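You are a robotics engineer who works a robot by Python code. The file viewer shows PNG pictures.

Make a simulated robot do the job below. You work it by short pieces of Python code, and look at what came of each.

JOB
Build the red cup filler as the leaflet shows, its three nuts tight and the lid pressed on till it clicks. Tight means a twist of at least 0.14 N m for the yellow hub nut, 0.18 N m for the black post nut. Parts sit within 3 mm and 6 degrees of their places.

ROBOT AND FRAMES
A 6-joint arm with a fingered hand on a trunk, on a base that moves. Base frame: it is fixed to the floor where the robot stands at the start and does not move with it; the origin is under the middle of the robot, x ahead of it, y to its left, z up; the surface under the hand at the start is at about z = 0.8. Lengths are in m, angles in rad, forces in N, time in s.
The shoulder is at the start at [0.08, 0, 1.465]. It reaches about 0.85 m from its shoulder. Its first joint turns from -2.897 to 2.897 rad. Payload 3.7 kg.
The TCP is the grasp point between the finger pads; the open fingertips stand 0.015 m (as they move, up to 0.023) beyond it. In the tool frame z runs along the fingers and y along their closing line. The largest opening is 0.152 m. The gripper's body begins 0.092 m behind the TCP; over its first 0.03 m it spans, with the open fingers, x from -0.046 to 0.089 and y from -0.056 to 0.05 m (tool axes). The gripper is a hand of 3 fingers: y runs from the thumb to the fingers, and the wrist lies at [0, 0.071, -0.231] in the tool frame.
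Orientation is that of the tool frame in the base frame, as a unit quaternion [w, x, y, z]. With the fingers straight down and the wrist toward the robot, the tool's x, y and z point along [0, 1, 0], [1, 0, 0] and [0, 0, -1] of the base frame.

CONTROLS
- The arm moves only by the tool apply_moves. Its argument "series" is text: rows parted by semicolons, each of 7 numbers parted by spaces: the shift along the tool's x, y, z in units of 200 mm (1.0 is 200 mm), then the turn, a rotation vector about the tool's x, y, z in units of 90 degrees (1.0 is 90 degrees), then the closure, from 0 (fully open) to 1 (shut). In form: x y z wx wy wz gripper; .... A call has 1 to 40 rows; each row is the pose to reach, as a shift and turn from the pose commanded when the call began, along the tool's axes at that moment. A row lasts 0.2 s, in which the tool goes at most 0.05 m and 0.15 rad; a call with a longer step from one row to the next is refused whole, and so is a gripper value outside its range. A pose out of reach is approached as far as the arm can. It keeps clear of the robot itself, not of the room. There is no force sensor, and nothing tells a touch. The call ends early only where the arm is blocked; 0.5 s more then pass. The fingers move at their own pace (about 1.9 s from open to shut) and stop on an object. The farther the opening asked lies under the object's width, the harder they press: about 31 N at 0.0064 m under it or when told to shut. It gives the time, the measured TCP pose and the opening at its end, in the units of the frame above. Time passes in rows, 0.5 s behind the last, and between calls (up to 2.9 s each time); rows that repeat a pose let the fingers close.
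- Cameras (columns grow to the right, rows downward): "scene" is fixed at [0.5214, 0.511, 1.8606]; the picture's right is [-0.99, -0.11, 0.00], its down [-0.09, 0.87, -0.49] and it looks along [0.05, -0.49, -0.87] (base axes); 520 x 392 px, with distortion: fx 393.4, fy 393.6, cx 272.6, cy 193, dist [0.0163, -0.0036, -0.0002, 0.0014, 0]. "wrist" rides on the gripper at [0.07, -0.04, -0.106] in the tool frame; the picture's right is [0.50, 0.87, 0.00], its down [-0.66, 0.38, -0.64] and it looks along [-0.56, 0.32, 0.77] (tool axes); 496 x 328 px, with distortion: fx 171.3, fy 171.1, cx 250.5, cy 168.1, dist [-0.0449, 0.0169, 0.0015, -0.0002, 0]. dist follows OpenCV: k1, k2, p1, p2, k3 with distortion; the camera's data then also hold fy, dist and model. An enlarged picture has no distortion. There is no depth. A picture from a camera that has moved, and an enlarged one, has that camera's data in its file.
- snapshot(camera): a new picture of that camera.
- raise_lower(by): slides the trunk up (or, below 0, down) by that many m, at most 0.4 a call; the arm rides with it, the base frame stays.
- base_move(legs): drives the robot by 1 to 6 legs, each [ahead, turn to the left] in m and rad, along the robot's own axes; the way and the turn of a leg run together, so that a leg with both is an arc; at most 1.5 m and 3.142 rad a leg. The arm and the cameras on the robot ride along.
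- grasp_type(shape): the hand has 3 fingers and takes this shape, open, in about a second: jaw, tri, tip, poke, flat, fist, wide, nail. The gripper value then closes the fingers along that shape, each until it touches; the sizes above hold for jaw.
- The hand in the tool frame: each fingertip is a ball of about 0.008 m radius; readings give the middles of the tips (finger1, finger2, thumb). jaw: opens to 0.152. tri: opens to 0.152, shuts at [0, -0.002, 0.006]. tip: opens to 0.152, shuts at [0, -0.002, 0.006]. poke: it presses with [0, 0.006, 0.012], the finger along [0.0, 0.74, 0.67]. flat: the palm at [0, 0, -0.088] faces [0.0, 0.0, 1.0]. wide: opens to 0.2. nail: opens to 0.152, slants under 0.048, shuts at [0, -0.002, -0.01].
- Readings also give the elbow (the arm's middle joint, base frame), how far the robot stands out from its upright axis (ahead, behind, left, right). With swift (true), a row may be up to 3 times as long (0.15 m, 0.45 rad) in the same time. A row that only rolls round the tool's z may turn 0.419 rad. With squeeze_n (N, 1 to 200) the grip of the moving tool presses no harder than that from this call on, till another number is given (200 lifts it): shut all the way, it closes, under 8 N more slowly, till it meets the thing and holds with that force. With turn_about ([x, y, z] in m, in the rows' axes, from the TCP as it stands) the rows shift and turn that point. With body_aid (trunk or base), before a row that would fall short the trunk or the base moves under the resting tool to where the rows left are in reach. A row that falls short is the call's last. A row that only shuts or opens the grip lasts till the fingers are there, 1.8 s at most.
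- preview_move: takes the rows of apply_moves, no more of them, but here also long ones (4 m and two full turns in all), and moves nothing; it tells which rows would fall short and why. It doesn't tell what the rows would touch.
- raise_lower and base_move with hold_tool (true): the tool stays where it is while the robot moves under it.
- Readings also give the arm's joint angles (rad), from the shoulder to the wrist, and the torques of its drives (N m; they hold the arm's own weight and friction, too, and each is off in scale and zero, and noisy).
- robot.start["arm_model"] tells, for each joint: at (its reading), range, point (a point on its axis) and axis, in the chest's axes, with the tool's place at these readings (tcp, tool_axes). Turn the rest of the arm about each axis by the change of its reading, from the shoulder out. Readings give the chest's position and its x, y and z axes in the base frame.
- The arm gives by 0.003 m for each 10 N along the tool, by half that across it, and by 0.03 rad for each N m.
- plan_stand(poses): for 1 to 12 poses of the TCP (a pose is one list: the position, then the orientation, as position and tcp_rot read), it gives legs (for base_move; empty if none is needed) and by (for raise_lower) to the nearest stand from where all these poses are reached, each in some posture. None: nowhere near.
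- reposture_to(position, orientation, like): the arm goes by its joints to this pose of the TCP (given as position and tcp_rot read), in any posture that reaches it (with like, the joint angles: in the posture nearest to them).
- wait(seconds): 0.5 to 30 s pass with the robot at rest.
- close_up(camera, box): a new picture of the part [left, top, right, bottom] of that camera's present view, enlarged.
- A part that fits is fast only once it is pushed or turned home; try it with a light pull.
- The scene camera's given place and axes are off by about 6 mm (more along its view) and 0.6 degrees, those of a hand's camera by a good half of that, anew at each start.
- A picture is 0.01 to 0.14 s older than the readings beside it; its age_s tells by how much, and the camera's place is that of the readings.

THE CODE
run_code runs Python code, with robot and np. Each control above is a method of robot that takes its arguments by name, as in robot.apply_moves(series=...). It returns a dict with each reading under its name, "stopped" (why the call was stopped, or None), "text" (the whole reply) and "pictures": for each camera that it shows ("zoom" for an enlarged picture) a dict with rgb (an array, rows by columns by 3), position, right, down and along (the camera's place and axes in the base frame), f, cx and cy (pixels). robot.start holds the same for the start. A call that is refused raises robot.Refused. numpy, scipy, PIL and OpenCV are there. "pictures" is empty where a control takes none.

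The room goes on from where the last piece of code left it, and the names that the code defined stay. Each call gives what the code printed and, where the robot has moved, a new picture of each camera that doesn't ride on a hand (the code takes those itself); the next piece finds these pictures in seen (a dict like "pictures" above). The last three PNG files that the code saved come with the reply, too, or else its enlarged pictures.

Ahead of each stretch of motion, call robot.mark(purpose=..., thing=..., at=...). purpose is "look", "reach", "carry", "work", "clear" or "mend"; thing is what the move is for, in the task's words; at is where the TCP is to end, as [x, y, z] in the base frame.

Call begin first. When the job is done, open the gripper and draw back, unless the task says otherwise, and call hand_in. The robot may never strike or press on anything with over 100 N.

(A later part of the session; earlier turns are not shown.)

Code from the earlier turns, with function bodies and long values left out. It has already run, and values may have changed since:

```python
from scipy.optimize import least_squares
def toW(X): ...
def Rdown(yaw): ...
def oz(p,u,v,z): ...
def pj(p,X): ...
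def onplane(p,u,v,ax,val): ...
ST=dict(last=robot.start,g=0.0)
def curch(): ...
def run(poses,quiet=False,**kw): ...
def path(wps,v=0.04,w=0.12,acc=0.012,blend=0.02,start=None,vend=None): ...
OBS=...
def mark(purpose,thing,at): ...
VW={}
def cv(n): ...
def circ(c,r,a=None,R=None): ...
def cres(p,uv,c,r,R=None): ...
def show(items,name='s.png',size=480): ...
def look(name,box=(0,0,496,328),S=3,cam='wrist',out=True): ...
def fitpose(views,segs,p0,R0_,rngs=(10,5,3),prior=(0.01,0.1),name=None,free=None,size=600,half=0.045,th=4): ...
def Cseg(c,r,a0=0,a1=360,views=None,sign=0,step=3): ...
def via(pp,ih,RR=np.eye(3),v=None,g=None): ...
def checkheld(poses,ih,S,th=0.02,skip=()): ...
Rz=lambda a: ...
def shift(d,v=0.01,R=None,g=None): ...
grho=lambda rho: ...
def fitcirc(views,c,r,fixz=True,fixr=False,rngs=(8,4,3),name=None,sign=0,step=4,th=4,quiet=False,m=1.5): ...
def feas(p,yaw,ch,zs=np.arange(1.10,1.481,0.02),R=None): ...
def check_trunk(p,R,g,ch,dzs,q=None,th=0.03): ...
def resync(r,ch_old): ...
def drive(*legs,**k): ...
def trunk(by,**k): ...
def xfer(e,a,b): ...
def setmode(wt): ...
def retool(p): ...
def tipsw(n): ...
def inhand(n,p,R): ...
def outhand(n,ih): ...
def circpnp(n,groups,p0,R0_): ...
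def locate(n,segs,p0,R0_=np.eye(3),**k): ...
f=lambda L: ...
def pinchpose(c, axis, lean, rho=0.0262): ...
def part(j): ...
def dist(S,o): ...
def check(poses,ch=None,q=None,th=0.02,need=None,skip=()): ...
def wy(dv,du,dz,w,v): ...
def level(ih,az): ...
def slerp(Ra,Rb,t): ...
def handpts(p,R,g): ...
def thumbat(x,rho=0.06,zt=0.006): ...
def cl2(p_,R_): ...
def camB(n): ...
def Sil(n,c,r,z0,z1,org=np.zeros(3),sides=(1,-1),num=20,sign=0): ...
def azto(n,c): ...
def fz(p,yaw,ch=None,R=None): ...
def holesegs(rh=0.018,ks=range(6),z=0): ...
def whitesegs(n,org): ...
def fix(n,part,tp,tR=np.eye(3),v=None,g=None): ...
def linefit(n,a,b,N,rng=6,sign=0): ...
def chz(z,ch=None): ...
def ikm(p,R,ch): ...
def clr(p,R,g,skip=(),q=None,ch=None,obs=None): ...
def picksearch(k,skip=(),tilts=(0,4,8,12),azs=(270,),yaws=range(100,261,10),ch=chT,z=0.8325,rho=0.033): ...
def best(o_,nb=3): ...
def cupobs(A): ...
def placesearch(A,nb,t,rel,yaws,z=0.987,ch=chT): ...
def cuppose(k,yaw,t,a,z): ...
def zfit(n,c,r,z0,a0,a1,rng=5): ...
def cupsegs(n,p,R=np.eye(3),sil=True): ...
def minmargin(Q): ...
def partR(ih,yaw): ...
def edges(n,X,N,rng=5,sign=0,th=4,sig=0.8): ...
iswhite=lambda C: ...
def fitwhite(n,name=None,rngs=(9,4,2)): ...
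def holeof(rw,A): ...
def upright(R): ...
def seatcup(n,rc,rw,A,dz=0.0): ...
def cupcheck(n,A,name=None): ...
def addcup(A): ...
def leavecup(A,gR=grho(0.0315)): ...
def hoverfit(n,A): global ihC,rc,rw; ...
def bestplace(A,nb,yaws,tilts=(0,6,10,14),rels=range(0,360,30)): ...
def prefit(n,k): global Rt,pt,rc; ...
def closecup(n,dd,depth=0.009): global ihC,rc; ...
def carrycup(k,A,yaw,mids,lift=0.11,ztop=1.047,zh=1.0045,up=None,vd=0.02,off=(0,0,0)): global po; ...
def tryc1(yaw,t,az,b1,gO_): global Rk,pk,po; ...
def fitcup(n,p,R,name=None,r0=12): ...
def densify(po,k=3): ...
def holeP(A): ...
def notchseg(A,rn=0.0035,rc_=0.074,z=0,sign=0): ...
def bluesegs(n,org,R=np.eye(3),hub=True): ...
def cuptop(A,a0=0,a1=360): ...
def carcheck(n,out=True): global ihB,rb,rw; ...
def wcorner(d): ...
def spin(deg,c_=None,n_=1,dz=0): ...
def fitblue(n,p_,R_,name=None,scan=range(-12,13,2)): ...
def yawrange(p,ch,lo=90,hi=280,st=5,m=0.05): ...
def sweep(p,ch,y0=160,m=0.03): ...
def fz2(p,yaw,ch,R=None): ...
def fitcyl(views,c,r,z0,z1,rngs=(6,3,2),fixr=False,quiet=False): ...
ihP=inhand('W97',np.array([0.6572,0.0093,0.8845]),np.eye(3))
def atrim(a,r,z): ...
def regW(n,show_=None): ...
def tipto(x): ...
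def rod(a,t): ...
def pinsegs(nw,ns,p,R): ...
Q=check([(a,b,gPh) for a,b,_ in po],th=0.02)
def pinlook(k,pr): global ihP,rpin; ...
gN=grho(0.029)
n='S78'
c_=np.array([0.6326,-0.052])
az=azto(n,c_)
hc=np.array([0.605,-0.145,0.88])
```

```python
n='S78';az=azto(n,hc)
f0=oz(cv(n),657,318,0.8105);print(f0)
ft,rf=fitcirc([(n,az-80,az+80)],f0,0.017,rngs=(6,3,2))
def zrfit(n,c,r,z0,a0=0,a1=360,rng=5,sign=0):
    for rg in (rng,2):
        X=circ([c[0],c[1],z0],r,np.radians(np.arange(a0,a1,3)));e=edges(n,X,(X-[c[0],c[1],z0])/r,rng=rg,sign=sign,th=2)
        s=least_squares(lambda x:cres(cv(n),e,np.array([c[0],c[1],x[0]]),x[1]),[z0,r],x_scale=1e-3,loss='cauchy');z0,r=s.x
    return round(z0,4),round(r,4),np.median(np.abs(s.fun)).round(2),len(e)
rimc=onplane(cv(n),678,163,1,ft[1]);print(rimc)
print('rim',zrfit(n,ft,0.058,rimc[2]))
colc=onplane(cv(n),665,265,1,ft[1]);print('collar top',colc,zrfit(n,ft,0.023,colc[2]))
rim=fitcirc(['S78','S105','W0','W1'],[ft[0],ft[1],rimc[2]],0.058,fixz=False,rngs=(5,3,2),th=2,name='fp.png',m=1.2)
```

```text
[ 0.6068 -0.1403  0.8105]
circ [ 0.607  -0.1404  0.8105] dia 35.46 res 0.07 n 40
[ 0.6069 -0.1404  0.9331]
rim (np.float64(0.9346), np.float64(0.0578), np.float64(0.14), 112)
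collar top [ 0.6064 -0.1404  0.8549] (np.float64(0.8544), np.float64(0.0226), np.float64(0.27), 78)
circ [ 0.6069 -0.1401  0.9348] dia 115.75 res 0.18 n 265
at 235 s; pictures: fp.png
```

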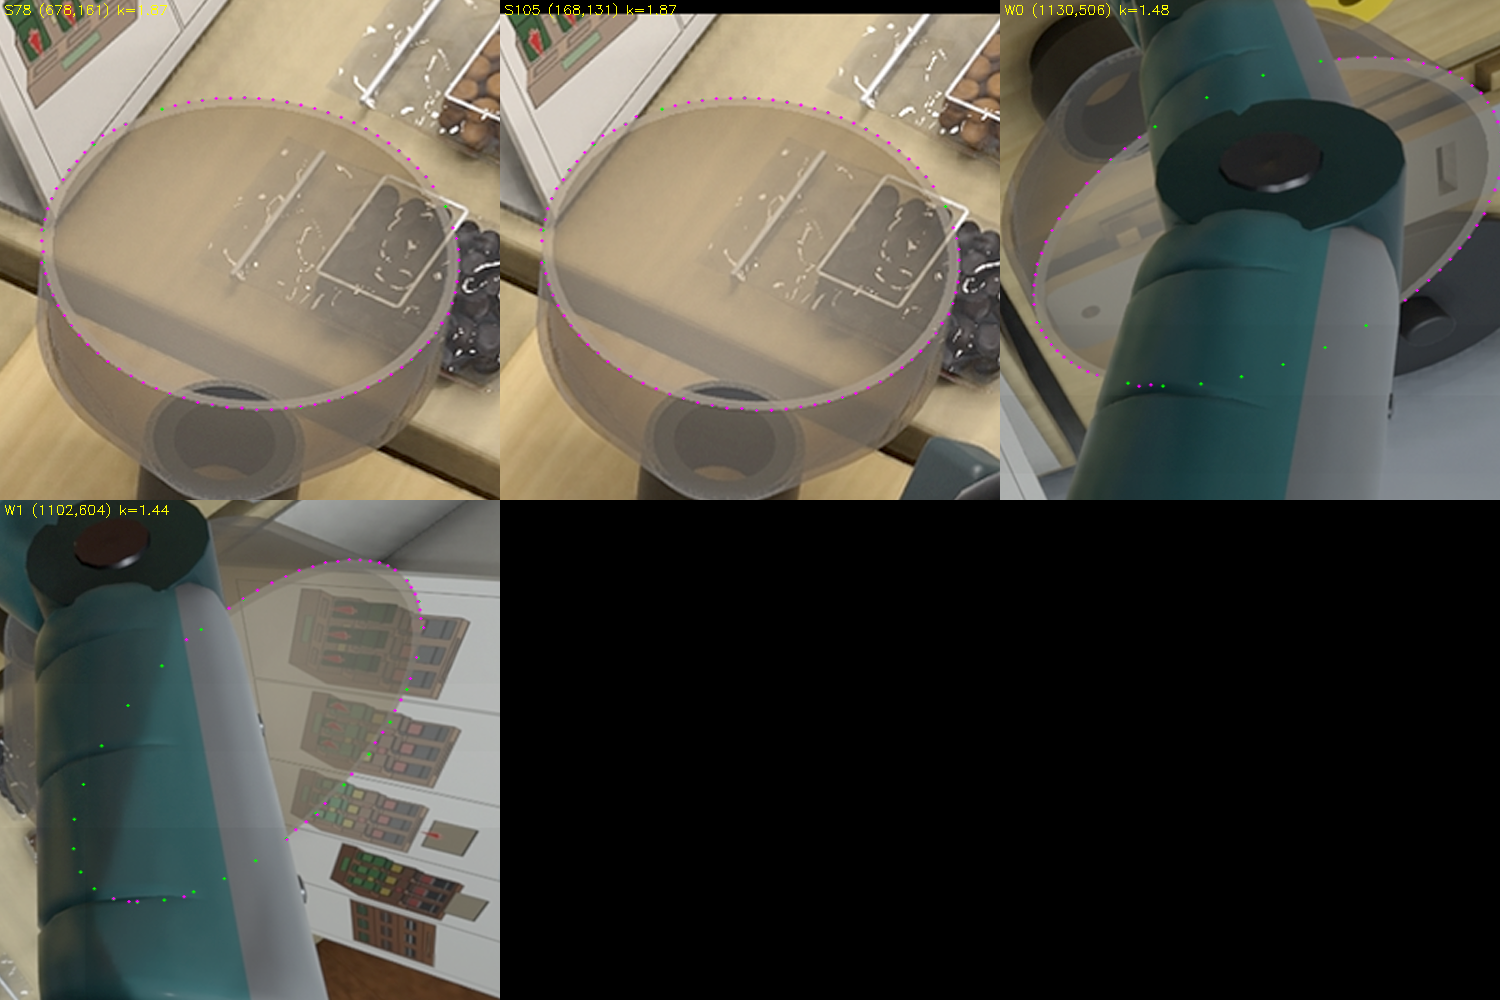

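```python
HP=np.array([0.607,-0.1402])
OBS['hopper']=('c',HP,0.058,0.903,0.935)
for i,(z0,z1) in enumerate(zip(np.linspace(0.855,0.903,7)[:-1],np.linspace(0.855,0.903,7)[1:])): OBS['hop%d'%i]=('c',HP,0.023+(z1-0.855)/0.048*0.035,z0,z1)
OBS['hopn']=('c',HP,0.023,0.81,0.855)
pg=onplane(cv('W96'),981,325,0,0.5718);print(pg, fitcirc(['W96'],[0.5718,0.005,pg[2]],0.012,rngs=(10,4)))
OBS['peg']=('c',np.array([0.5718,0.005]),0.0125,0.8,0.828)
OBS['tray']=('b',[0.395,-0.2,0.8],[0.699,0.05,0.8108])
YN=np.array([0.6327,-0.0519,0.823])
chT=chz(1.477)
res=[]
for v in np.arange(0.59,0.68,0.01):
    for u in np.arange(-0.04,0.001,0.01):
        for yaw in range(70,161,10):
            p=np.array([v,u,0.825]);R=Rdown(yaw);q,m=ikm(p,R,chT)
            if m<0.08: continue
            b=min(clr(p+[0,0,h_],R,grho(0.029),skip=('tray','table','ynut')) for h_ in (0,0.02,0.04,0.06,0.08))
            res.append((round(float(b[0])*1000,1),round(v,3),round(u,3),yaw,b[1],b[2],round(float(m),2),round(float(np.linalg.norm(p[:2]-YN[:2]))*1000)))
for x in sorted(res,reverse=True)[:14]: print(x)
```

```text
circ [0.5717 0.0045 0.8263] dia 19.88 res 0.38 n 45
[0.5718 0.0039 0.8263] (array([0.5717, 0.0045, 0.8263]), np.float64(0.009942124828867752))
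(8.5, np.float64(0.66), np.float64(-0.02), 90, 'socket', 'fing', 0.75, 42)
(8.0, np.float64(0.65), np.float64(-0.01), 70, 'socket', 'fing', 0.6, 45)
(7.2, np.float64(0.66), np.float64(0.0), 100, 'socket', 'fing', 0.83, 59)
(6.7, np.float64(0.66), np.float64(-0.01), 100, 'hopper', 'cam', 0.85, 50)
(6.0, np.float64(0.67), np.float64(0.0), 150, 'socket', 'fing', 0.41, 64)
(5.6, np.float64(0.66), np.float64(0.0), 90, 'socket', 'fing', 0.74, 59)
(5.1, np.float64(0.66), np.float64(-0.01), 90, 'socket', 'fing', 0.76, 50)
(4.8, np.float64(0.65), np.float64(-0.02), 90, 'socket', 'fing', 0.76, 36)
(4.5, np.float64(0.66), np.float64(0.0), 110, 'hopper', 'cam', 0.93, 59)
(4.5, np.float64(0.65), np.float64(0.0), 70, 'socket', 'fing', 0.58, 55)
(4.4, np.float64(0.65), np.float64(-0.01), 80, 'socket', 'fing', 0.66, 45)
(4.3, np.float64(0.66), np.float64(0.0), 80, 'socket', 'fing', 0.65, 59)
(3.7, np.float64(0.66), np.float64(-0.02), 80, 'socket', 'fing', 0.63, 42)
(3.4, np.float64(0.68), np.float64(0.0), 150, 'bridge', 'fing', 0.43, 70)
at 235 s; pictures: none, as the robot has not moved
```

```python
OBS['peg']=('c',np.array([0.5718,0.0045]),0.0102,0.8,0.827)
R90=Rdown(90);rhoD=0.046;gD2=grho(rhoD)
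pD=np.r_[YN[:2],0.8338]-R90@np.array([0,-rhoD,0]);print(pD)
pE=pD+[0.027,0.031,0]
print([clr(pD+[0,0,h_],R90,gD2,skip=('tray','table','ynut')) for h_ in (0,0.03,0.06,0.09)],clr(pE,R90,gD2,skip=('tray','table','ynut')))
g=ST['g'];Ra=ST['R']
po=path([(ST['p']+[0,0,0.034],None,g,0.02),(np.array([0.53,0.08,1.05]),Rdown(138),g,0.04),(np.array([0.62,0.005,1.02]),Rdown(108),gD2,0.045),(pD+[0.003,0.003,0.125],R90,gD2,0.04),(pD+[0,0,0.014],R90,gD2,0.03)],v=0.045,w=0.13,blend=0.012)
Q=check(densify(po)[1:],th=0.015,skip=('pinh','white','bhub'),need=0.003);print(minmargin(Q),len(po))
```

```text
[ 0.6327 -0.0059  0.8338]
[(np.float64(7.44634191182994e-06), 'socket', 'fing'), (np.float64(0.008971698791384295), 'hopper', 'fing'), (np.float64(0.010043978038859123), 'hopper', 'fing'), (np.float64(0.016612620263379074), 'hopper', 'fing')] (np.float64(0.011468083071651616), 'bridge', 'fing')
rows 50 ik err 1e-05 limit margin 0.09 max step 0.06 end q [ 0.39  0.27  0.    1.13 -0.71 -1.39 -1.52]
  near: {'postR': (-0.7, 19, 'fing'), 'hopper': (9.2, 47, 'fing'), 'ynut': (7.1, 49, 'fing'), 'socket': (7.4, 49, 'fing'), 'hop4': (14.8, 49, 'fing'), 'hop5': (9.0, 49, 'fing'), 'peg': (10.2, 49, 'fing')}
Traceback (most recent call last):
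  File "code232", line 8, in <module>
    Q=check(densify(po)[1:],th=0.015,skip=('pinh','white','bhub'),need=0.003);print(minmargin(Q),len(po))
  File "code82", line 28, in check
    assert min(v[0] for v in res.values())>need,'too near'
           ^^^^^^^^^^^^^^^^^^^^^^^^^^^^^^^^^^^^
AssertionError: too near
at 235 s; pictures: none, as the robot has not moved
```

```python
R82=Rdown(82);rhoD=0.048;gD2=grho(rhoD)
pD=np.r_[YN[:2],0.8338]-R82@np.array([0,-rhoD,0]);print(pD)
YT=np.array([0.660,-0.0205]);rhoE=0.032
pE=np.r_[YT,0.8338]-R82@np.array([0,-rhoE,0])
print([clr(pD+[0,0,h_],R82,gD2,skip=('tray','table','ynut')) for h_ in (0,0.03,0.06,0.09)])
print([clr(pD+(pE-pD)*s,R82,grho(rhoD+(rhoE-rhoD)*s),skip=('tray','table','ynut')) for s in (0.25,0.5,0.75,1)])
po=path([(ST['p']+[0,0,0.034],None,g,0.02),(np.array([0.515,0.06,1.05]),Rdown(138),g,0.04),(np.array([0.62,-0.005,1.02]),Rdown(106),gD2,0.045),(pD+[0.003,0.004,0.125],R82,gD2,0.04),(pD+[0,0.001,0.013],R82,gD2,0.03)],v=0.045,w=0.13,blend=0.012)
Q=check(densify(po)[1:],th=0.015,skip=('pinh','white','bhub'),need=0.003);print(minmargin(Q),len(po))
mark('reach','yellow hub nut',pD)
run(po)
look('W106',(130,30,370,230),S=5)
n='W106';print(fitcirc([n],YN,0.0161,rngs=(8,3)),tipsw(n)[0],tipsw(n)[0]+tipsw(n)[1]@np.array(ST['last']['fingertips'][2]))
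```

```text
[ 0.6394 -0.0044  0.8338]
[(np.float64(0.009786197406526302), 'socket', 'fing'), (np.float64(0.010039067399012409), 'hopper', 'fing'), (np.float64(0.011132762737509749), 'hopper', 'fing'), (np.float64(0.016920050878057435), 'hopper', 'fing')]
[(np.float64(0.012780708331762751), 'socket', 'fing'), (np.float64(0.015869439457553106), 'socket', 'fing'), (np.float64(0.016805967603730747), 'socket', 'fing'), (np.float64(0.010844242050496646), 'socket', 'fing')]
rows 56 ik err 1e-05 limit margin 0.079 max step 0.07 end q [ 0.39  0.33  0.    1.03 -0.7  -1.45 -1.39]
  near: {'postR': (13.9, 21, 'fing'), 'hopper': (11.3, 53, 'fing'), 'ynut': (6.1, 55, 'fing'), 'socket': (14.0, 55, 'fing'), 'hop5': (11.0, 55, 'fing')}
0.07937307171636299 19
t 239.2 tcp [ 0.6393 -0.0041  0.8499] err mm [-0.1018 -0.7422  3.1   ] rot err deg [ 0.11  0.02 -0.04] w 0.0797 stop None
  q [0.387, 0.326, 0.0, 1.054, -0.698, -1.466, -1.4] tau [-0.39, 8.02, 0.44, 2.7, -0.59, -0.07, -0.08] chest [0.1814 0.071  1.4773] tips [[0.0422, 0.0237, 0.0064], [-0.0423, 0.0233, 0.0054], [0.0, -0.0481, 0.0056]]
circ [ 0.633  -0.0515  0.823 ] dia 33.13 res 0.83 n 46
(array([ 0.633 , -0.0515,  0.823 ]), np.float64(0.016563736855622225)) [ 0.6385 -0.0032  0.8491] [ 0.6318 -0.0508  0.8434]
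at 239 s; pictures: scene, W106.png
```

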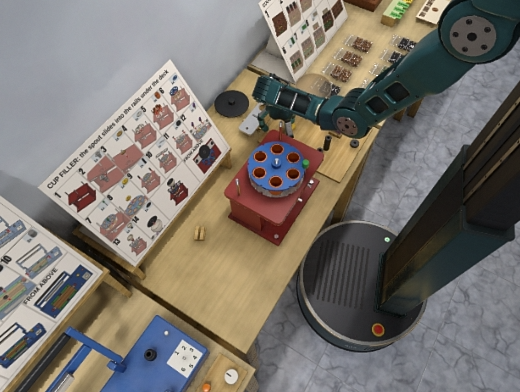

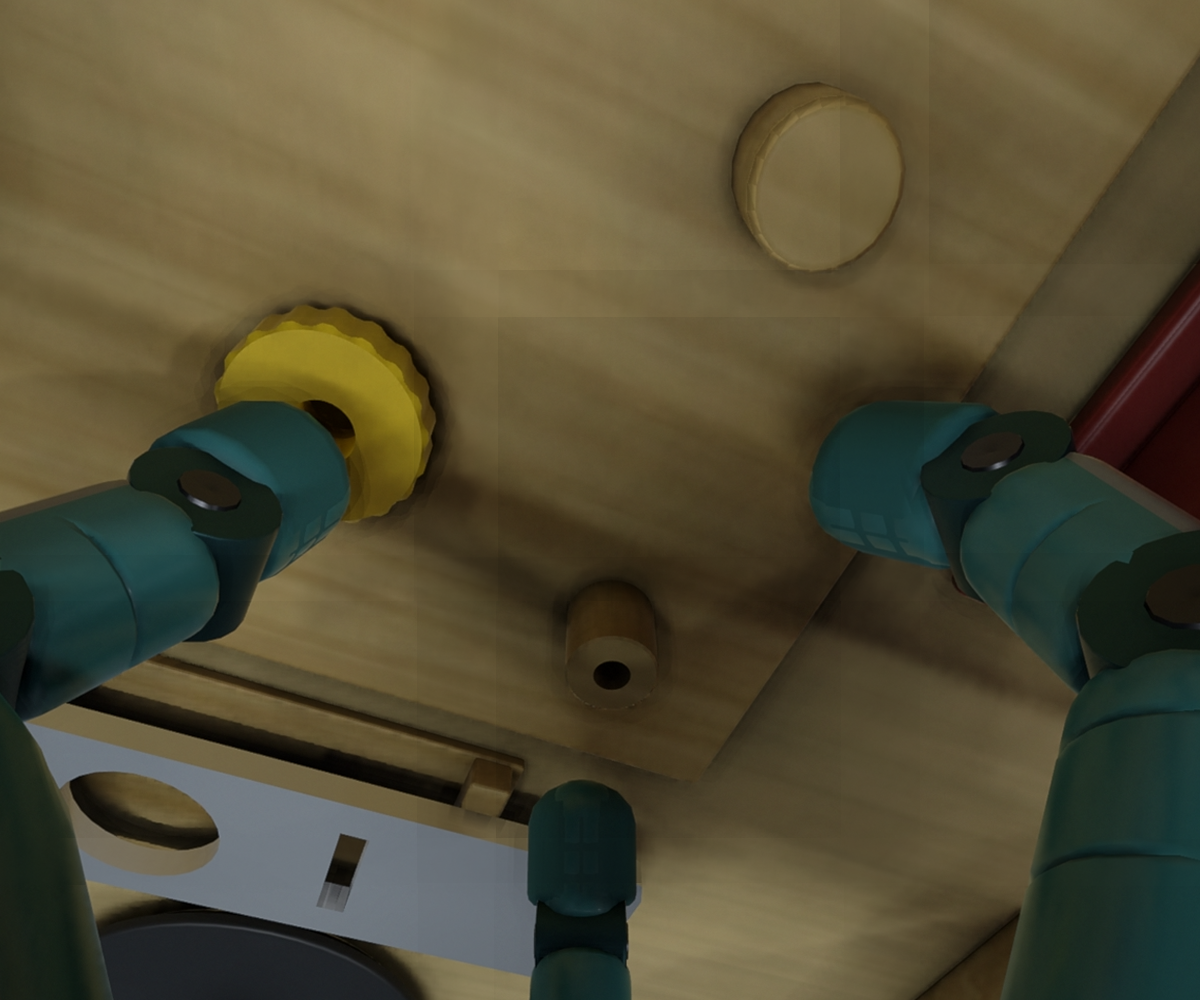

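```python
d0=np.array([0.0009,-0.0011,-0.016]);pa=ST['p']+d0
po=path([(pa,R82,gD2,0.007)],v=0.007)
drag=[(pa+(pE-pD)*s,R82,grho(rhoD+(rhoE-rhoD)*s)) for s in (0.08,0.24,0.42,0.6,0.78,0.92,1.0)]
mark('work','yellow hub nut',drag[-1][0])
run(po+drag)
look('W107',(130,30,370,230),S=5)
n='W107';print(tipsw(n)[0],tipsw(n)[0]+tipsw(n)[1]@np.array(ST['last']['fingertips'][2]))
```

```text
t 241.6 tcp [0.6655 0.0116 0.8375] err mm [0.1677 0.4775 6.7   ] rot err deg [-0.53 -0.31 -0.04] w 0.0457 stop None
  q [0.342, 0.464, 0.0, 0.771, -0.717, -1.384, -1.265] tau [0.78, 6.04, 0.67, 0.8, -0.08, 0.15, -0.11] chest [0.1783 0.0709 1.476 ] tips [[0.0277, 0.0165, 0.0054], [-0.0278, 0.0161, 0.0057], [-0.0001, -0.0291, 0.005]]
[0.666  0.0112 0.8373] [ 0.662  -0.0177  0.8326]
at 242 s; pictures: scene, W107.png
```

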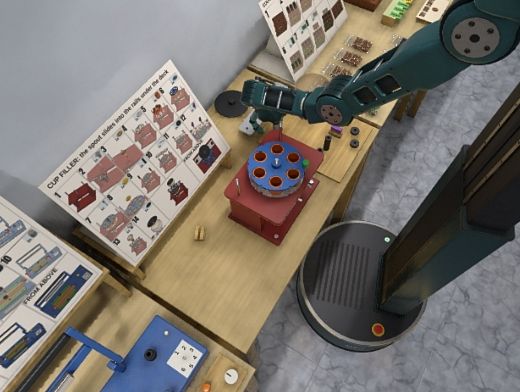

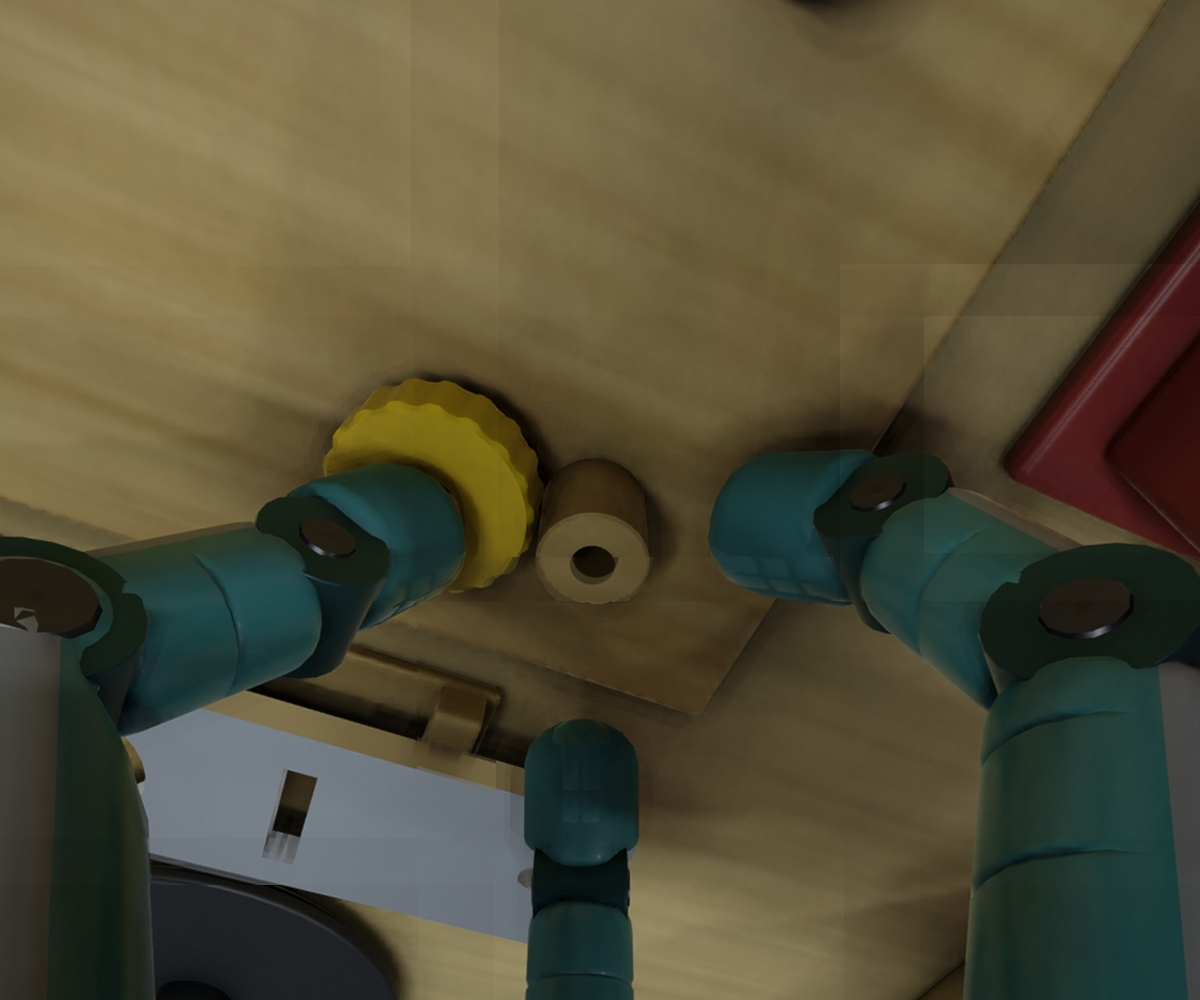

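```python
mark('reach','yellow hub nut',[0.662,-0.017,0.826])
run(path([shift([-0.001,-0.001,0.011],0.007),shift([-0.004,-0.022,0.014],0.012,R=Rdown(88))],v=0.012,blend=0.003))
look('W108',(170,70,330,200),S=6)
n='W108';c0=np.array([0.662,-0.017,0.823])
yh,_=fitcirc([n],c0,0.0053,rngs=(16,6,3),fixr=True);az=azto(n,yh)
print(fitcirc([n],yh,0.0053,rngs=(3,2)),fitcirc([n],yh,0.016,rngs=(3,2)))
print('bottom',zfit(n,yh,0.0165,0.811,az-50,az+50,8),'socket',fitcirc([n],[0.6572,0.0093,0.828],0.009,rngs=(8,3)))
pt,Rt=tipsw(n);print(pt)
for yaw in (85,90,95,100):
    print(yaw,[(round(b[0]*1000,1),b[1],b[2]) for b in [clr([yh[0],yh[1],0.826+h_],Rdown(yaw),grho(rho),skip=('tray','table','ynut')) for h_,rho in ((0,0.028),(0,0.022),(0.03,0.028))]],clr([yh[0],yh[1],0.826],Rdown(yaw),grho(0.028),obs={'h':OBS['hopper']}))
```

```text
t 243.0 tcp [ 0.6623 -0.0121  0.8487] err mm [ 0.9056 -1.1822  3.9   ] rot err deg [0.07 0.25 0.24] w 0.0486 stop None
  q [0.401, 0.393, 0.0, 0.941, -0.716, -1.356, -1.463] tau [0.04, 9.01, 0.1, 2.18, -0.54, -0.08, -0.18] chest [0.1799 0.0714 1.4751] tips [[0.0277, 0.0165, 0.0054], [-0.028, 0.0161, 0.0068], [-0.0005, -0.0322, 0.0061]]
circ [ 0.6607 -0.0153  0.823 ] dia 10.6 res 0.86 n 90
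circ [ 0.6607 -0.0152  0.823 ] dia 10.88 res 0.06 n 90
circ [ 0.6607 -0.0152  0.823 ] dia 32.48 res 0.13 n 70
(array([ 0.6607, -0.0152,  0.823 ]), np.float64(0.005440183528714963)) (array([ 0.6607, -0.0152,  0.823 ]), np.float64(0.01624013973783137))
circ [0.6573 0.0092 0.828 ] dia 18.03 res 0.31 n 11
bottom (np.float64(0.8131), np.float64(1.43), 34) socket (array([0.6573, 0.0092, 0.828 ]), np.float64(0.00901503763102212))
[ 0.6615 -0.0117  0.848 ]
85 [(np.float64(3.1), 'socket', 'fing'), (np.float64(0.2), 'socket', 'fing'), (np.float64(14.9), 'hop5', 'fing')] (np.float64(0.024221747639419963), 'h', 'cam')
90 [(np.float64(5.2), 'socket', 'fing'), (np.float64(2.2), 'socket', 'fing'), (np.float64(17.1), 'socket', 'fing')] (np.float64(0.016295528834089815), 'h', 'cam')
95 [(np.float64(7.3), 'socket', 'fing'), (np.float64(4.1), 'socket', 'fing'), (np.float64(18.3), 'socket', 'fing')] (np.float64(0.008656089416410433), 'h', 'cam')
100 [(np.float64(1.6), 'hopper', 'cam'), (np.float64(1.6), 'hopper', 'cam'), (np.float64(18.6), 'socket', 'fing')] (np.float64(0.0015788889252715708), 'h', 'cam')
at 243 s; pictures: scene, W108.png
```

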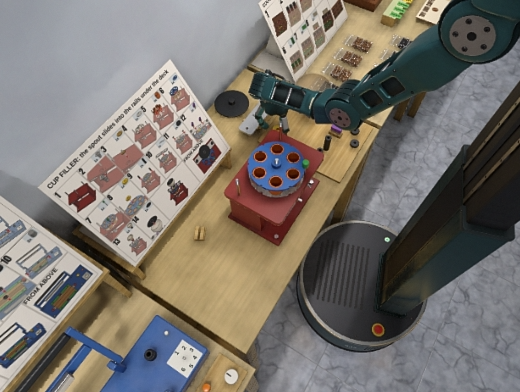

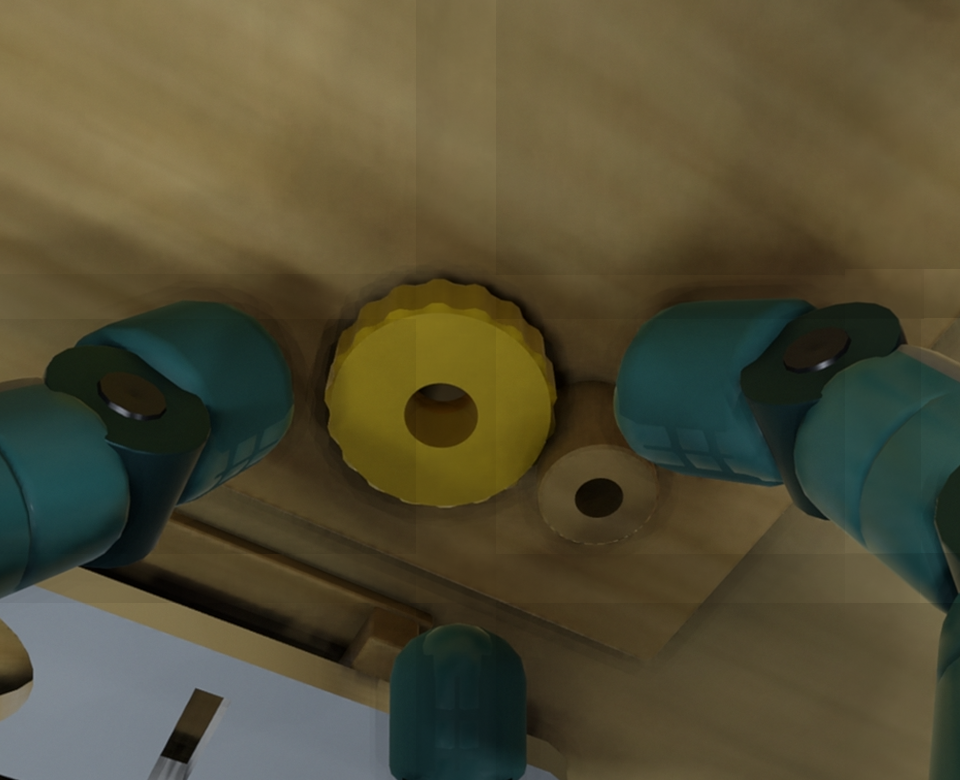

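```python
R93=Rdown(93);gY=grho(0.0285)
p1=ST['p']+np.array([0.6603,-0.0155,0.826])-pt
po=path([(p1+[0,0,0.012],R93,gY,0.008),(p1,R93,gY,0.005)],v=0.008,blend=0.002)
run(po)
look('W109',(170,70,330,200),S=6)
def nutsegs(n,p,R,ro=0.0161,rh=0.00535,H=0.0125,hole=True):
    d=R.T@(camB(n)-p);az=np.degrees(np.arctan2(d[1],d[0]))
    sg=[Cseg([0,0,0],ro,az-32,az+32,step=2),Cseg([0,0,0],ro,az+85,az+150,step=3),Cseg([0,0,0],ro,az-150,az-85,step=3)]
    if hole: sg.append(Cseg([0,0,0],rh,step=5))
    return sg
n='W109'
rn=fitpose([n],nutsegs(n,yh,np.eye(3)),yh+[0,0,0.001],np.eye(3),rngs=(8,3,2),prior=(0.002,0.002,0.002,0.003,0.003,0.001),name='fp.png',half=0.025);print(inhand(n,*rn)[0],tipsw(n)[0])
```

```text
t 244.1 tcp [ 0.66   -0.0151  0.8266] err mm [-0.1763 -0.3626  3.7884] rot err deg [ 0.03  0.36 -0.06] w 0.0403 stop None
  q [0.41, 0.407, 0.0, 0.824, -0.744, -1.22, -1.463] tau [-0.2, 9.22, -0.19, 2.86, -0.56, -0.1, -0.07] chest [0.1799 0.0717 1.4751] tips [[0.0244, 0.0142, 0.0057], [-0.023, 0.0133, 0.0053], [0.0, -0.0273, 0.0054]]
fit [ 0.6598 -0.0163  0.824 ] rot deg [-0.12 -0.    0.  ] med res 0.25 n 127
[ 0.0002 -0.0007  0.0014] [ 0.66   -0.0156  0.8254]
at 244 s; pictures: scene, W109.png, fp.png
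```

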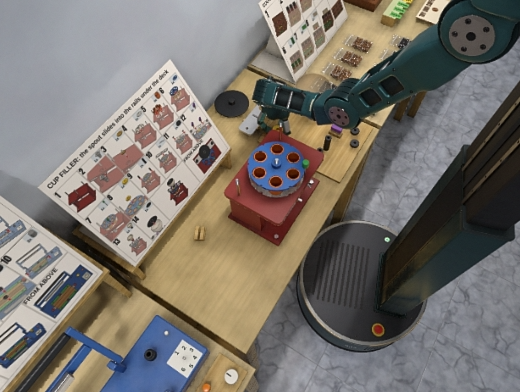

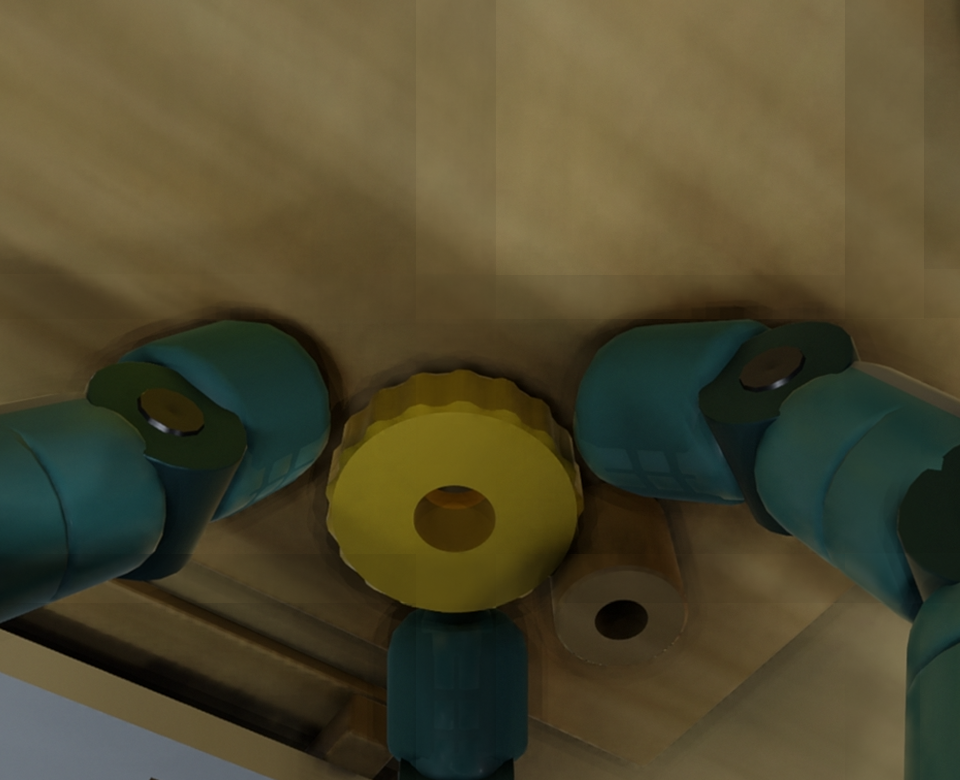

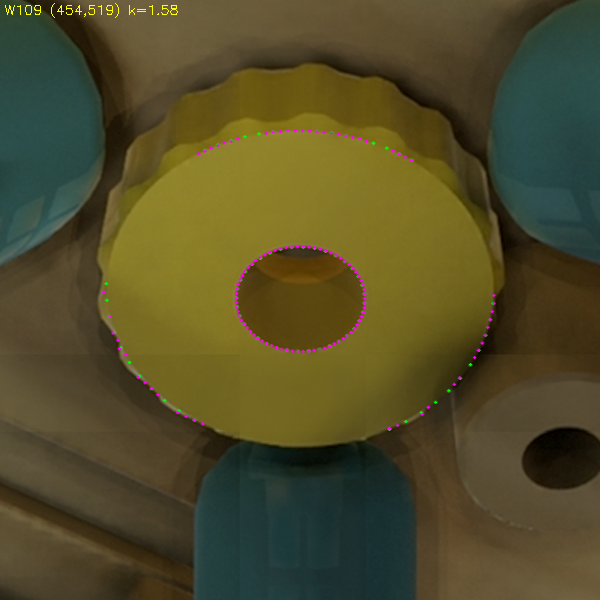

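```python
p1=ST['p']+[0,-0.0004,-0.001]
run([(p1,R93,gY),(p1,R93,1.0),(p1,R93,1.0),(p1,R93,1.0)],squeeze_n=6)
```

```text
t 245.3 tcp [ 0.659  -0.0144  0.8261] err mm [-1.1829  0.7836  4.2884] rot err deg [-0.06  0.22  0.05] w 0.0299 stop None
  q [0.41, 0.41, 0.0, 0.817, -0.745, -1.218, -1.459] tau [0.15, 8.39, 0.37, 2.04, -0.15, 0.02, -0.18] chest [0.1796 0.0718 1.4751] tips [[0.0196, 0.012, 0.0067], [-0.019, 0.0108, 0.0058], [-0.0002, -0.0242, 0.0061]]
at 245 s; pictures: scene
```

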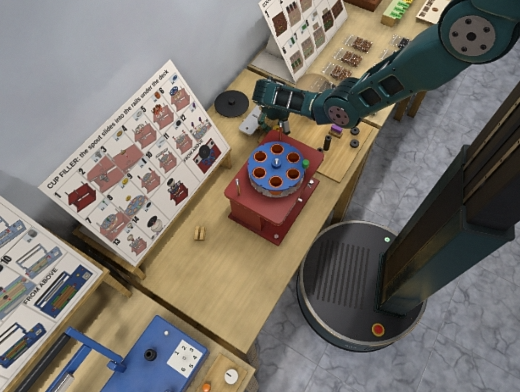

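```python
look('W110',(190,90,310,190),S=6,out=False);n='W110'
rn=fitpose([n],nutsegs(n,*rn),*rn,rngs=(8,3,2),prior=(0.002,0.002,0.002,0.01,0.01,0.001));ihN=inhand(n,*rn);print(ihN[0])
mark('carry','yellow hub nut',[0.538,0.2,1.03])
OBS.pop('ynut')
run(path([shift([0,-0.001,0.012],0.006),shift([0,0.002,0.035],0.015)],v=0.015,acc=0.006,blend=0.003))
look('W111',(190,90,310,190),S=6);n='W111'
p_,R_=outhand(n,ihN)
rn=fitpose([n],nutsegs(n,p_,R_),p_,R_,rngs=(8,3,2),prior=(0.002,0.002,0.002,0.03,0.03,0.001));ihN=inhand(n,*rn);print(ihN[0])
```

```text
fit [ 0.6588 -0.0153  0.8243] rot deg [-0.68  0.26  0.  ] med res 0.25 n 114
[ 0.0004 -0.0002  0.0008]
t 246.9 tcp [ 0.6609 -0.0122  0.8611] err mm [0.6724 0.9649 4.2884] rot err deg [-0.06  0.22  0.05] w 0.0294 stop None
  q [0.407, 0.351, 0.0, 1.059, -0.709, -1.356, -1.583] tau [0.34, 8.57, 0.38, 3.07, -0.56, -0.12, -0.16] chest [0.1797 0.0717 1.4751] tips [[0.0196, 0.012, 0.0067], [-0.019, 0.0108, 0.0058], [0.0002, -0.022, 0.0059]]
fit [ 0.661  -0.0131  0.8595] rot deg [-0.32 -0.15 -0.02] med res 0.28 n 117
[0.0001 0.0002 0.0011]
at 247 s; pictures: scene, W111.png
```

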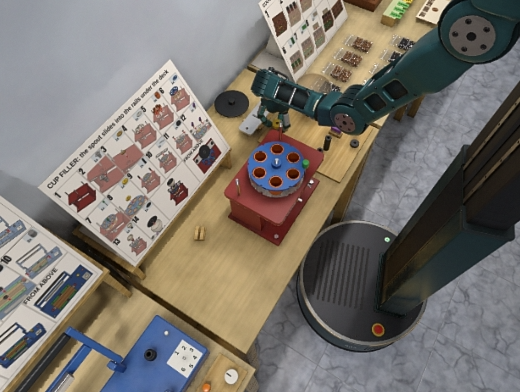

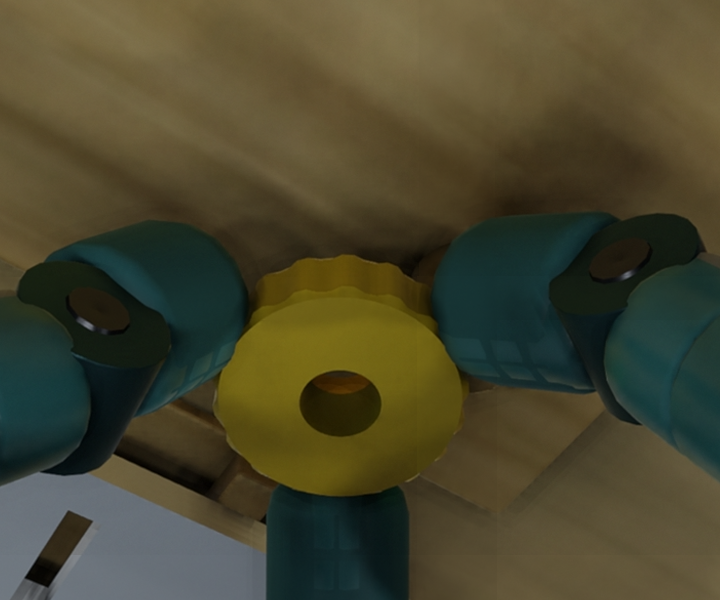

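```python
ST['p']=ST['p']+[0,0,0.0028]
gYh=grho(0.0225);SN=[[0.010*np.cos(a),0.010*np.sin(a),-0.0063,0.0068] for a in np.radians(np.arange(0,360,45))]
print(sweep([0.538,0.2,1.035],curch()),sweep([0.538,0.2,1.022],curch()))
hv=via([0.5378,0.1997,1.035],ihN,partR(ihN,184));Ra=ST['R']
po=path([(ST['p']+[0,0.003,0.09],None,1.0,0.04),(np.array([0.655,0.02,1.03]),Rdown(112),1.0,0.045),(np.array([0.60,0.13,1.065]),Rdown(158),1.0,0.045),(hv[0]+[0.003,-0.005,0.018],hv[1],1.0,0.03),(hv[0],hv[1],1.0,0.01)],v=0.045,w=0.13,blend=0.012)
Q=check([(a,b,gYh) for a,b,_ in densify(po)],th=0.015,need=0.003);checkheld(densify(po),ihN,SN,th=0.02);print(minmargin(Q),len(po))
assert minmargin(Q)>0.02
run(po)
look('W112',(130,30,370,230),S=5);n='W112'
def nutfit(n,**k):
    global rn,ihN
    p_,R_=outhand(n,ihN)
    rn=fitpose([n],nutsegs(n,p_,R_,**k),p_,R_,rngs=(8,3,2),prior=(0.002,0.002,0.002,0.03,0.03,0.001));ihN=inhand(n,*rn);print('in hand',ihN[0],'tilt',np.degrees(rn[1][:2,2]).round(2))
nutfit(n)
rb=fitblue(n,np.array([0.5378,0.1995,0.9932]),np.eye(3),scan=[0])
```

```text
(132, 188) (128, 188)
rows 63 ik err 2e-05 limit margin 0.116 max step 0.05 end q [-0.13 -0.08  0.    2.32 -0.24 -1.58 -2.86]
  near: {'postR': (13.7, 31, 'fing'), 'postC': (12.4, 62, 'fing')}
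  held near: {'postR': (np.float64(19.7), 31), 'postC': (np.float64(4.0), 62), 'bhub': (np.float64(14.4), 62)}
0.11606063359277563 21
t 251.6 tcp [0.5386 0.2002 1.0356] err mm [ 0.6057  0.3947 -0.5009] rot err deg [ 0.09  0.27 -0.1 ] w 0.0293 stop None
  q [-0.133, -0.075, 0.0, 2.313, -0.239, -1.588, -2.852] tau [-0.17, 3.54, 0.35, 3.26, -0.25, 0.62, -0.08] chest [0.1797 0.0717 1.4751] tips [[0.0196, 0.012, 0.0067], [-0.019, 0.0108, 0.0058], [0.0002, -0.022, 0.0059]]
fit [0.5382 0.2001 1.0336] rot deg [ 0.46  0.65 90.81] med res 0.13 n 132
in hand [-0.0002  0.0004  0.0013] tilt [0.71 0.13]
fit [0.5379 0.2003 0.9924] rot deg [-0.24 -0.14 -0.96] med res 0.21 n 350
at 252 s; pictures: scene, W112.png
```

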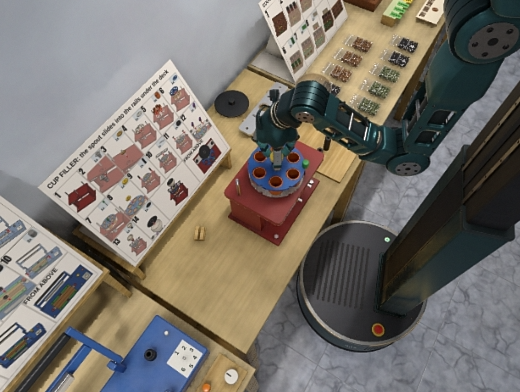

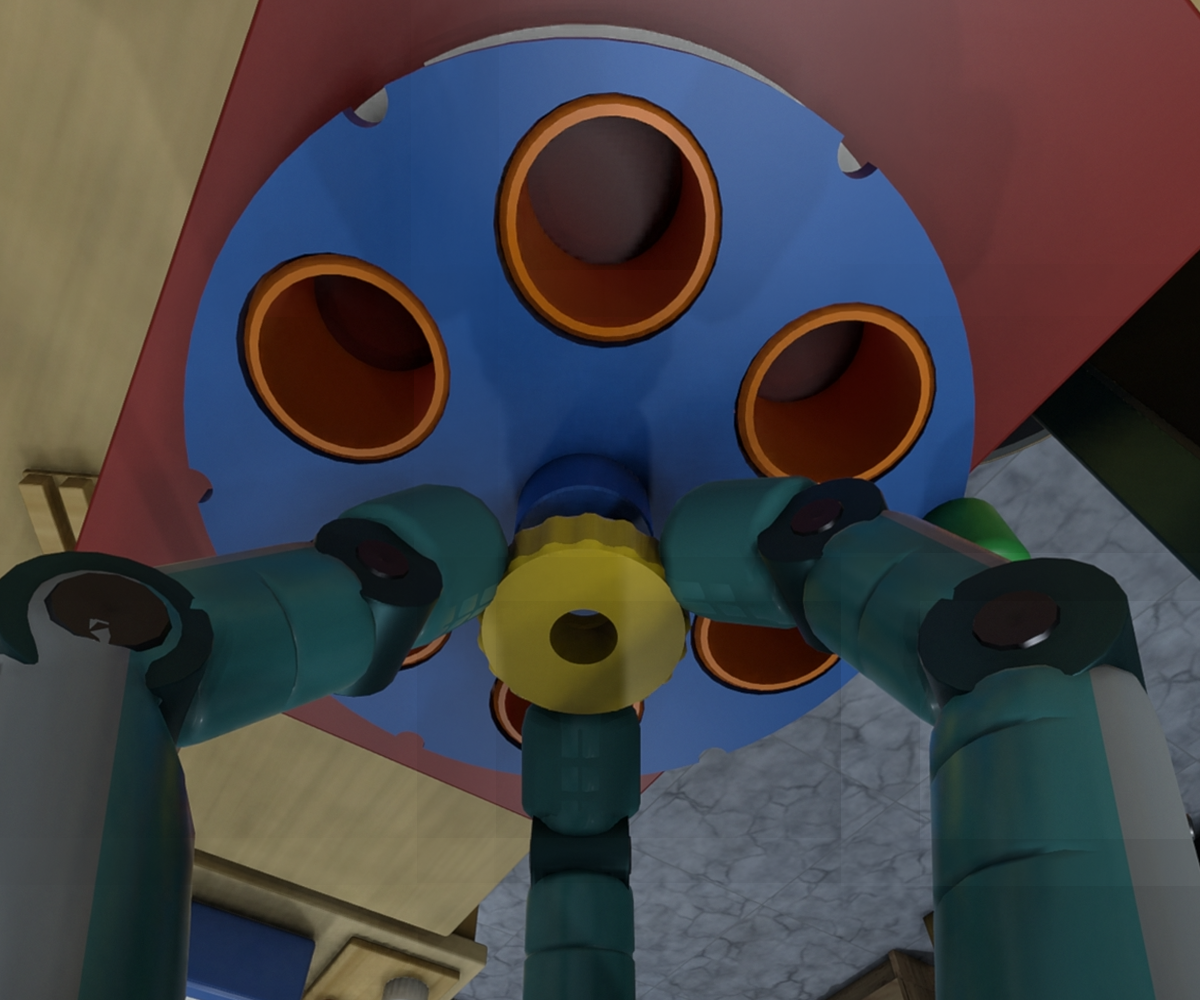

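```python
tg=fix('W112',rn,[0.5379,0.2002,1.0336-0.0062],upright(rn[1]))
run(path([(tg[0],tg[1],1.0,0.0025)],v=0.0025))
def nutlook(n,show_=True,**k):
    global rb
    look(n,(130,30,370,230),S=5,out=False)
    nutfit(n,**k); rb=fitblue(n,np.array([0.5378,0.1997,0.9930]),np.eye(3),scan=[0])
    print('nut top - disc top mm',((rn[0]-rb[0])*1000).round(2))
    show([(n,(583,610),170)],'s.png',size=680)
nutlook('W113')
```

```text
t 252.8 tcp [0.5379 0.2009 1.0293] err mm [ 0.1961  0.9601 -0.6538] rot err deg [-0.11 -0.04 -0.25] w 0.0291 stop None
  q [-0.138, -0.101, 0.0, 2.307, -0.248, -1.541, -2.84] tau [0.68, 3.75, 0.49, 3.44, -0.46, 0.85, -0.25] chest [0.1805 0.072  1.4754] tips [[0.0196, 0.012, 0.0067], [-0.0196, 0.0109, 0.0059], [0.0002, -0.022, 0.0059]]
fit [0.5369 0.2004 1.0269] rot deg [-0.16 -0.04 90.92] med res 0.1 n 130
in hand [-0.0005  0.0005  0.0016] tilt [-0.12  0.08]
fit [0.5375 0.2005 0.9923] rot deg [-0.12 -0.07 -0.86] med res 0.21 n 345
nut top - disc top mm [-0.55 -0.08 34.56]
at 253 s; pictures: scene, s.png
```

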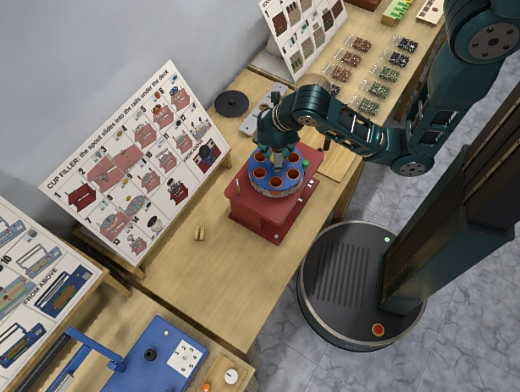

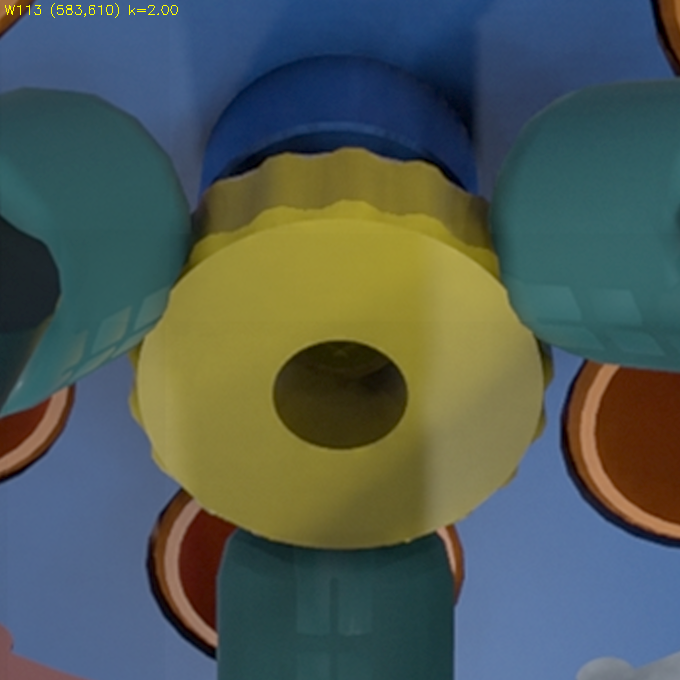

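```python
run(path([shift([0.0003,0,-0.003],0.0015)],v=0.0015))
nutlook('W114')
```

```text
t 253.7 tcp [0.5385 0.2005 1.0289] err mm [0.5112 0.5836 1.9462] rot err deg [ 0.03 -0.26 -0.19] w 0.029 stop None
  q [-0.14, -0.103, 0.0, 2.304, -0.25, -1.534, -2.836] tau [0.48, 2.98, 0.48, 2.28, -0.41, 0.39, -0.16] chest [0.1809 0.0705 1.4765] tips [[0.0196, 0.012, 0.0067], [-0.0196, 0.0109, 0.0059], [0.0002, -0.022, 0.0059]]
fit [0.5377 0.2004 1.0272] rot deg [-0.   -0.17 90.77] med res 0.11 n 130
in hand [-0.0005  0.0006  0.0008] tilt [-0.11 -0.11]
fit [0.5382 0.2005 0.9927] rot deg [ 0.01 -0.06 -0.98] med res 0.22 n 345
nut top - disc top mm [-0.54 -0.15 34.56]
at 254 s; pictures: scene, s.png
```

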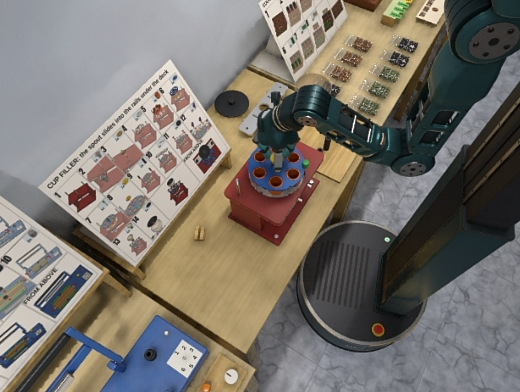

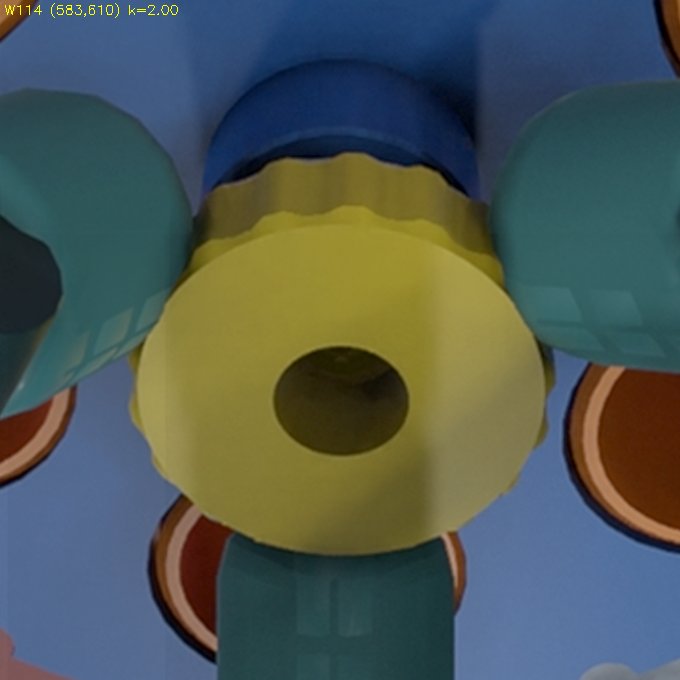

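```python
def yawof(R): return np.degrees(np.arctan2(R[1,1],R[0,1]))%360
def roll(deg,n_,g=None,start=None):
    p_,R_,g_=start or (ST['p'],ST['R'],ST['g'])
    return [(p_,R_@Rz(-deg*i/n_),g_ if g is None else g) for i in range(1,n_+1)]
po=roll(-52,4);print(yawof(ST['R']),yawof(po[-1][1]));Q=check([(a,b,gYh) for a,b,_ in po],th=0.012);
mark('work','yellow hub nut',ST['p'])
run(po)
nutlook('W115')
```

```text
184.00010651530084 131.99929348448214
rows 4 ik err 0.0 limit margin 0.066 max step 0.22 end q [-0.29  0.03  0.    2.14 -0.76 -1.94 -2.08]
  near: {'postC': (9.3, 0, 'fing'), 'bhub': (8.1, 2, 'fing')}
t 255.0 tcp [0.5364 0.2003 1.029 ] err mm [-1.5978  0.3786  2.0462] rot err deg [-0.    0.01  0.09] w 0.0285 stop None
  q [-0.284, 0.035, 0.0, 2.15, -0.763, -1.946, -2.087] tau [-0.43, 3.9, 0.41, 2.01, -0.47, 0.14, -0.06] chest [0.1813 0.0707 1.4764] tips [[0.0196, 0.012, 0.0067], [-0.0196, 0.0109, 0.0059], [0.0002, -0.022, 0.0059]]
fit [0.537  0.1994 1.0282] rot deg [-0.56  0.23 38.93] med res 0.15 n 138
in hand [0.     0.0004 0.0003] tilt [0.03 0.6 ]
fit [0.5375 0.1999 0.9932] rot deg [-0.15  0.02 -1.02] med res 0.22 n 307
nut top - disc top mm [-0.48 -0.52 35.04]
at 255 s; pictures: scene, s.png
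```

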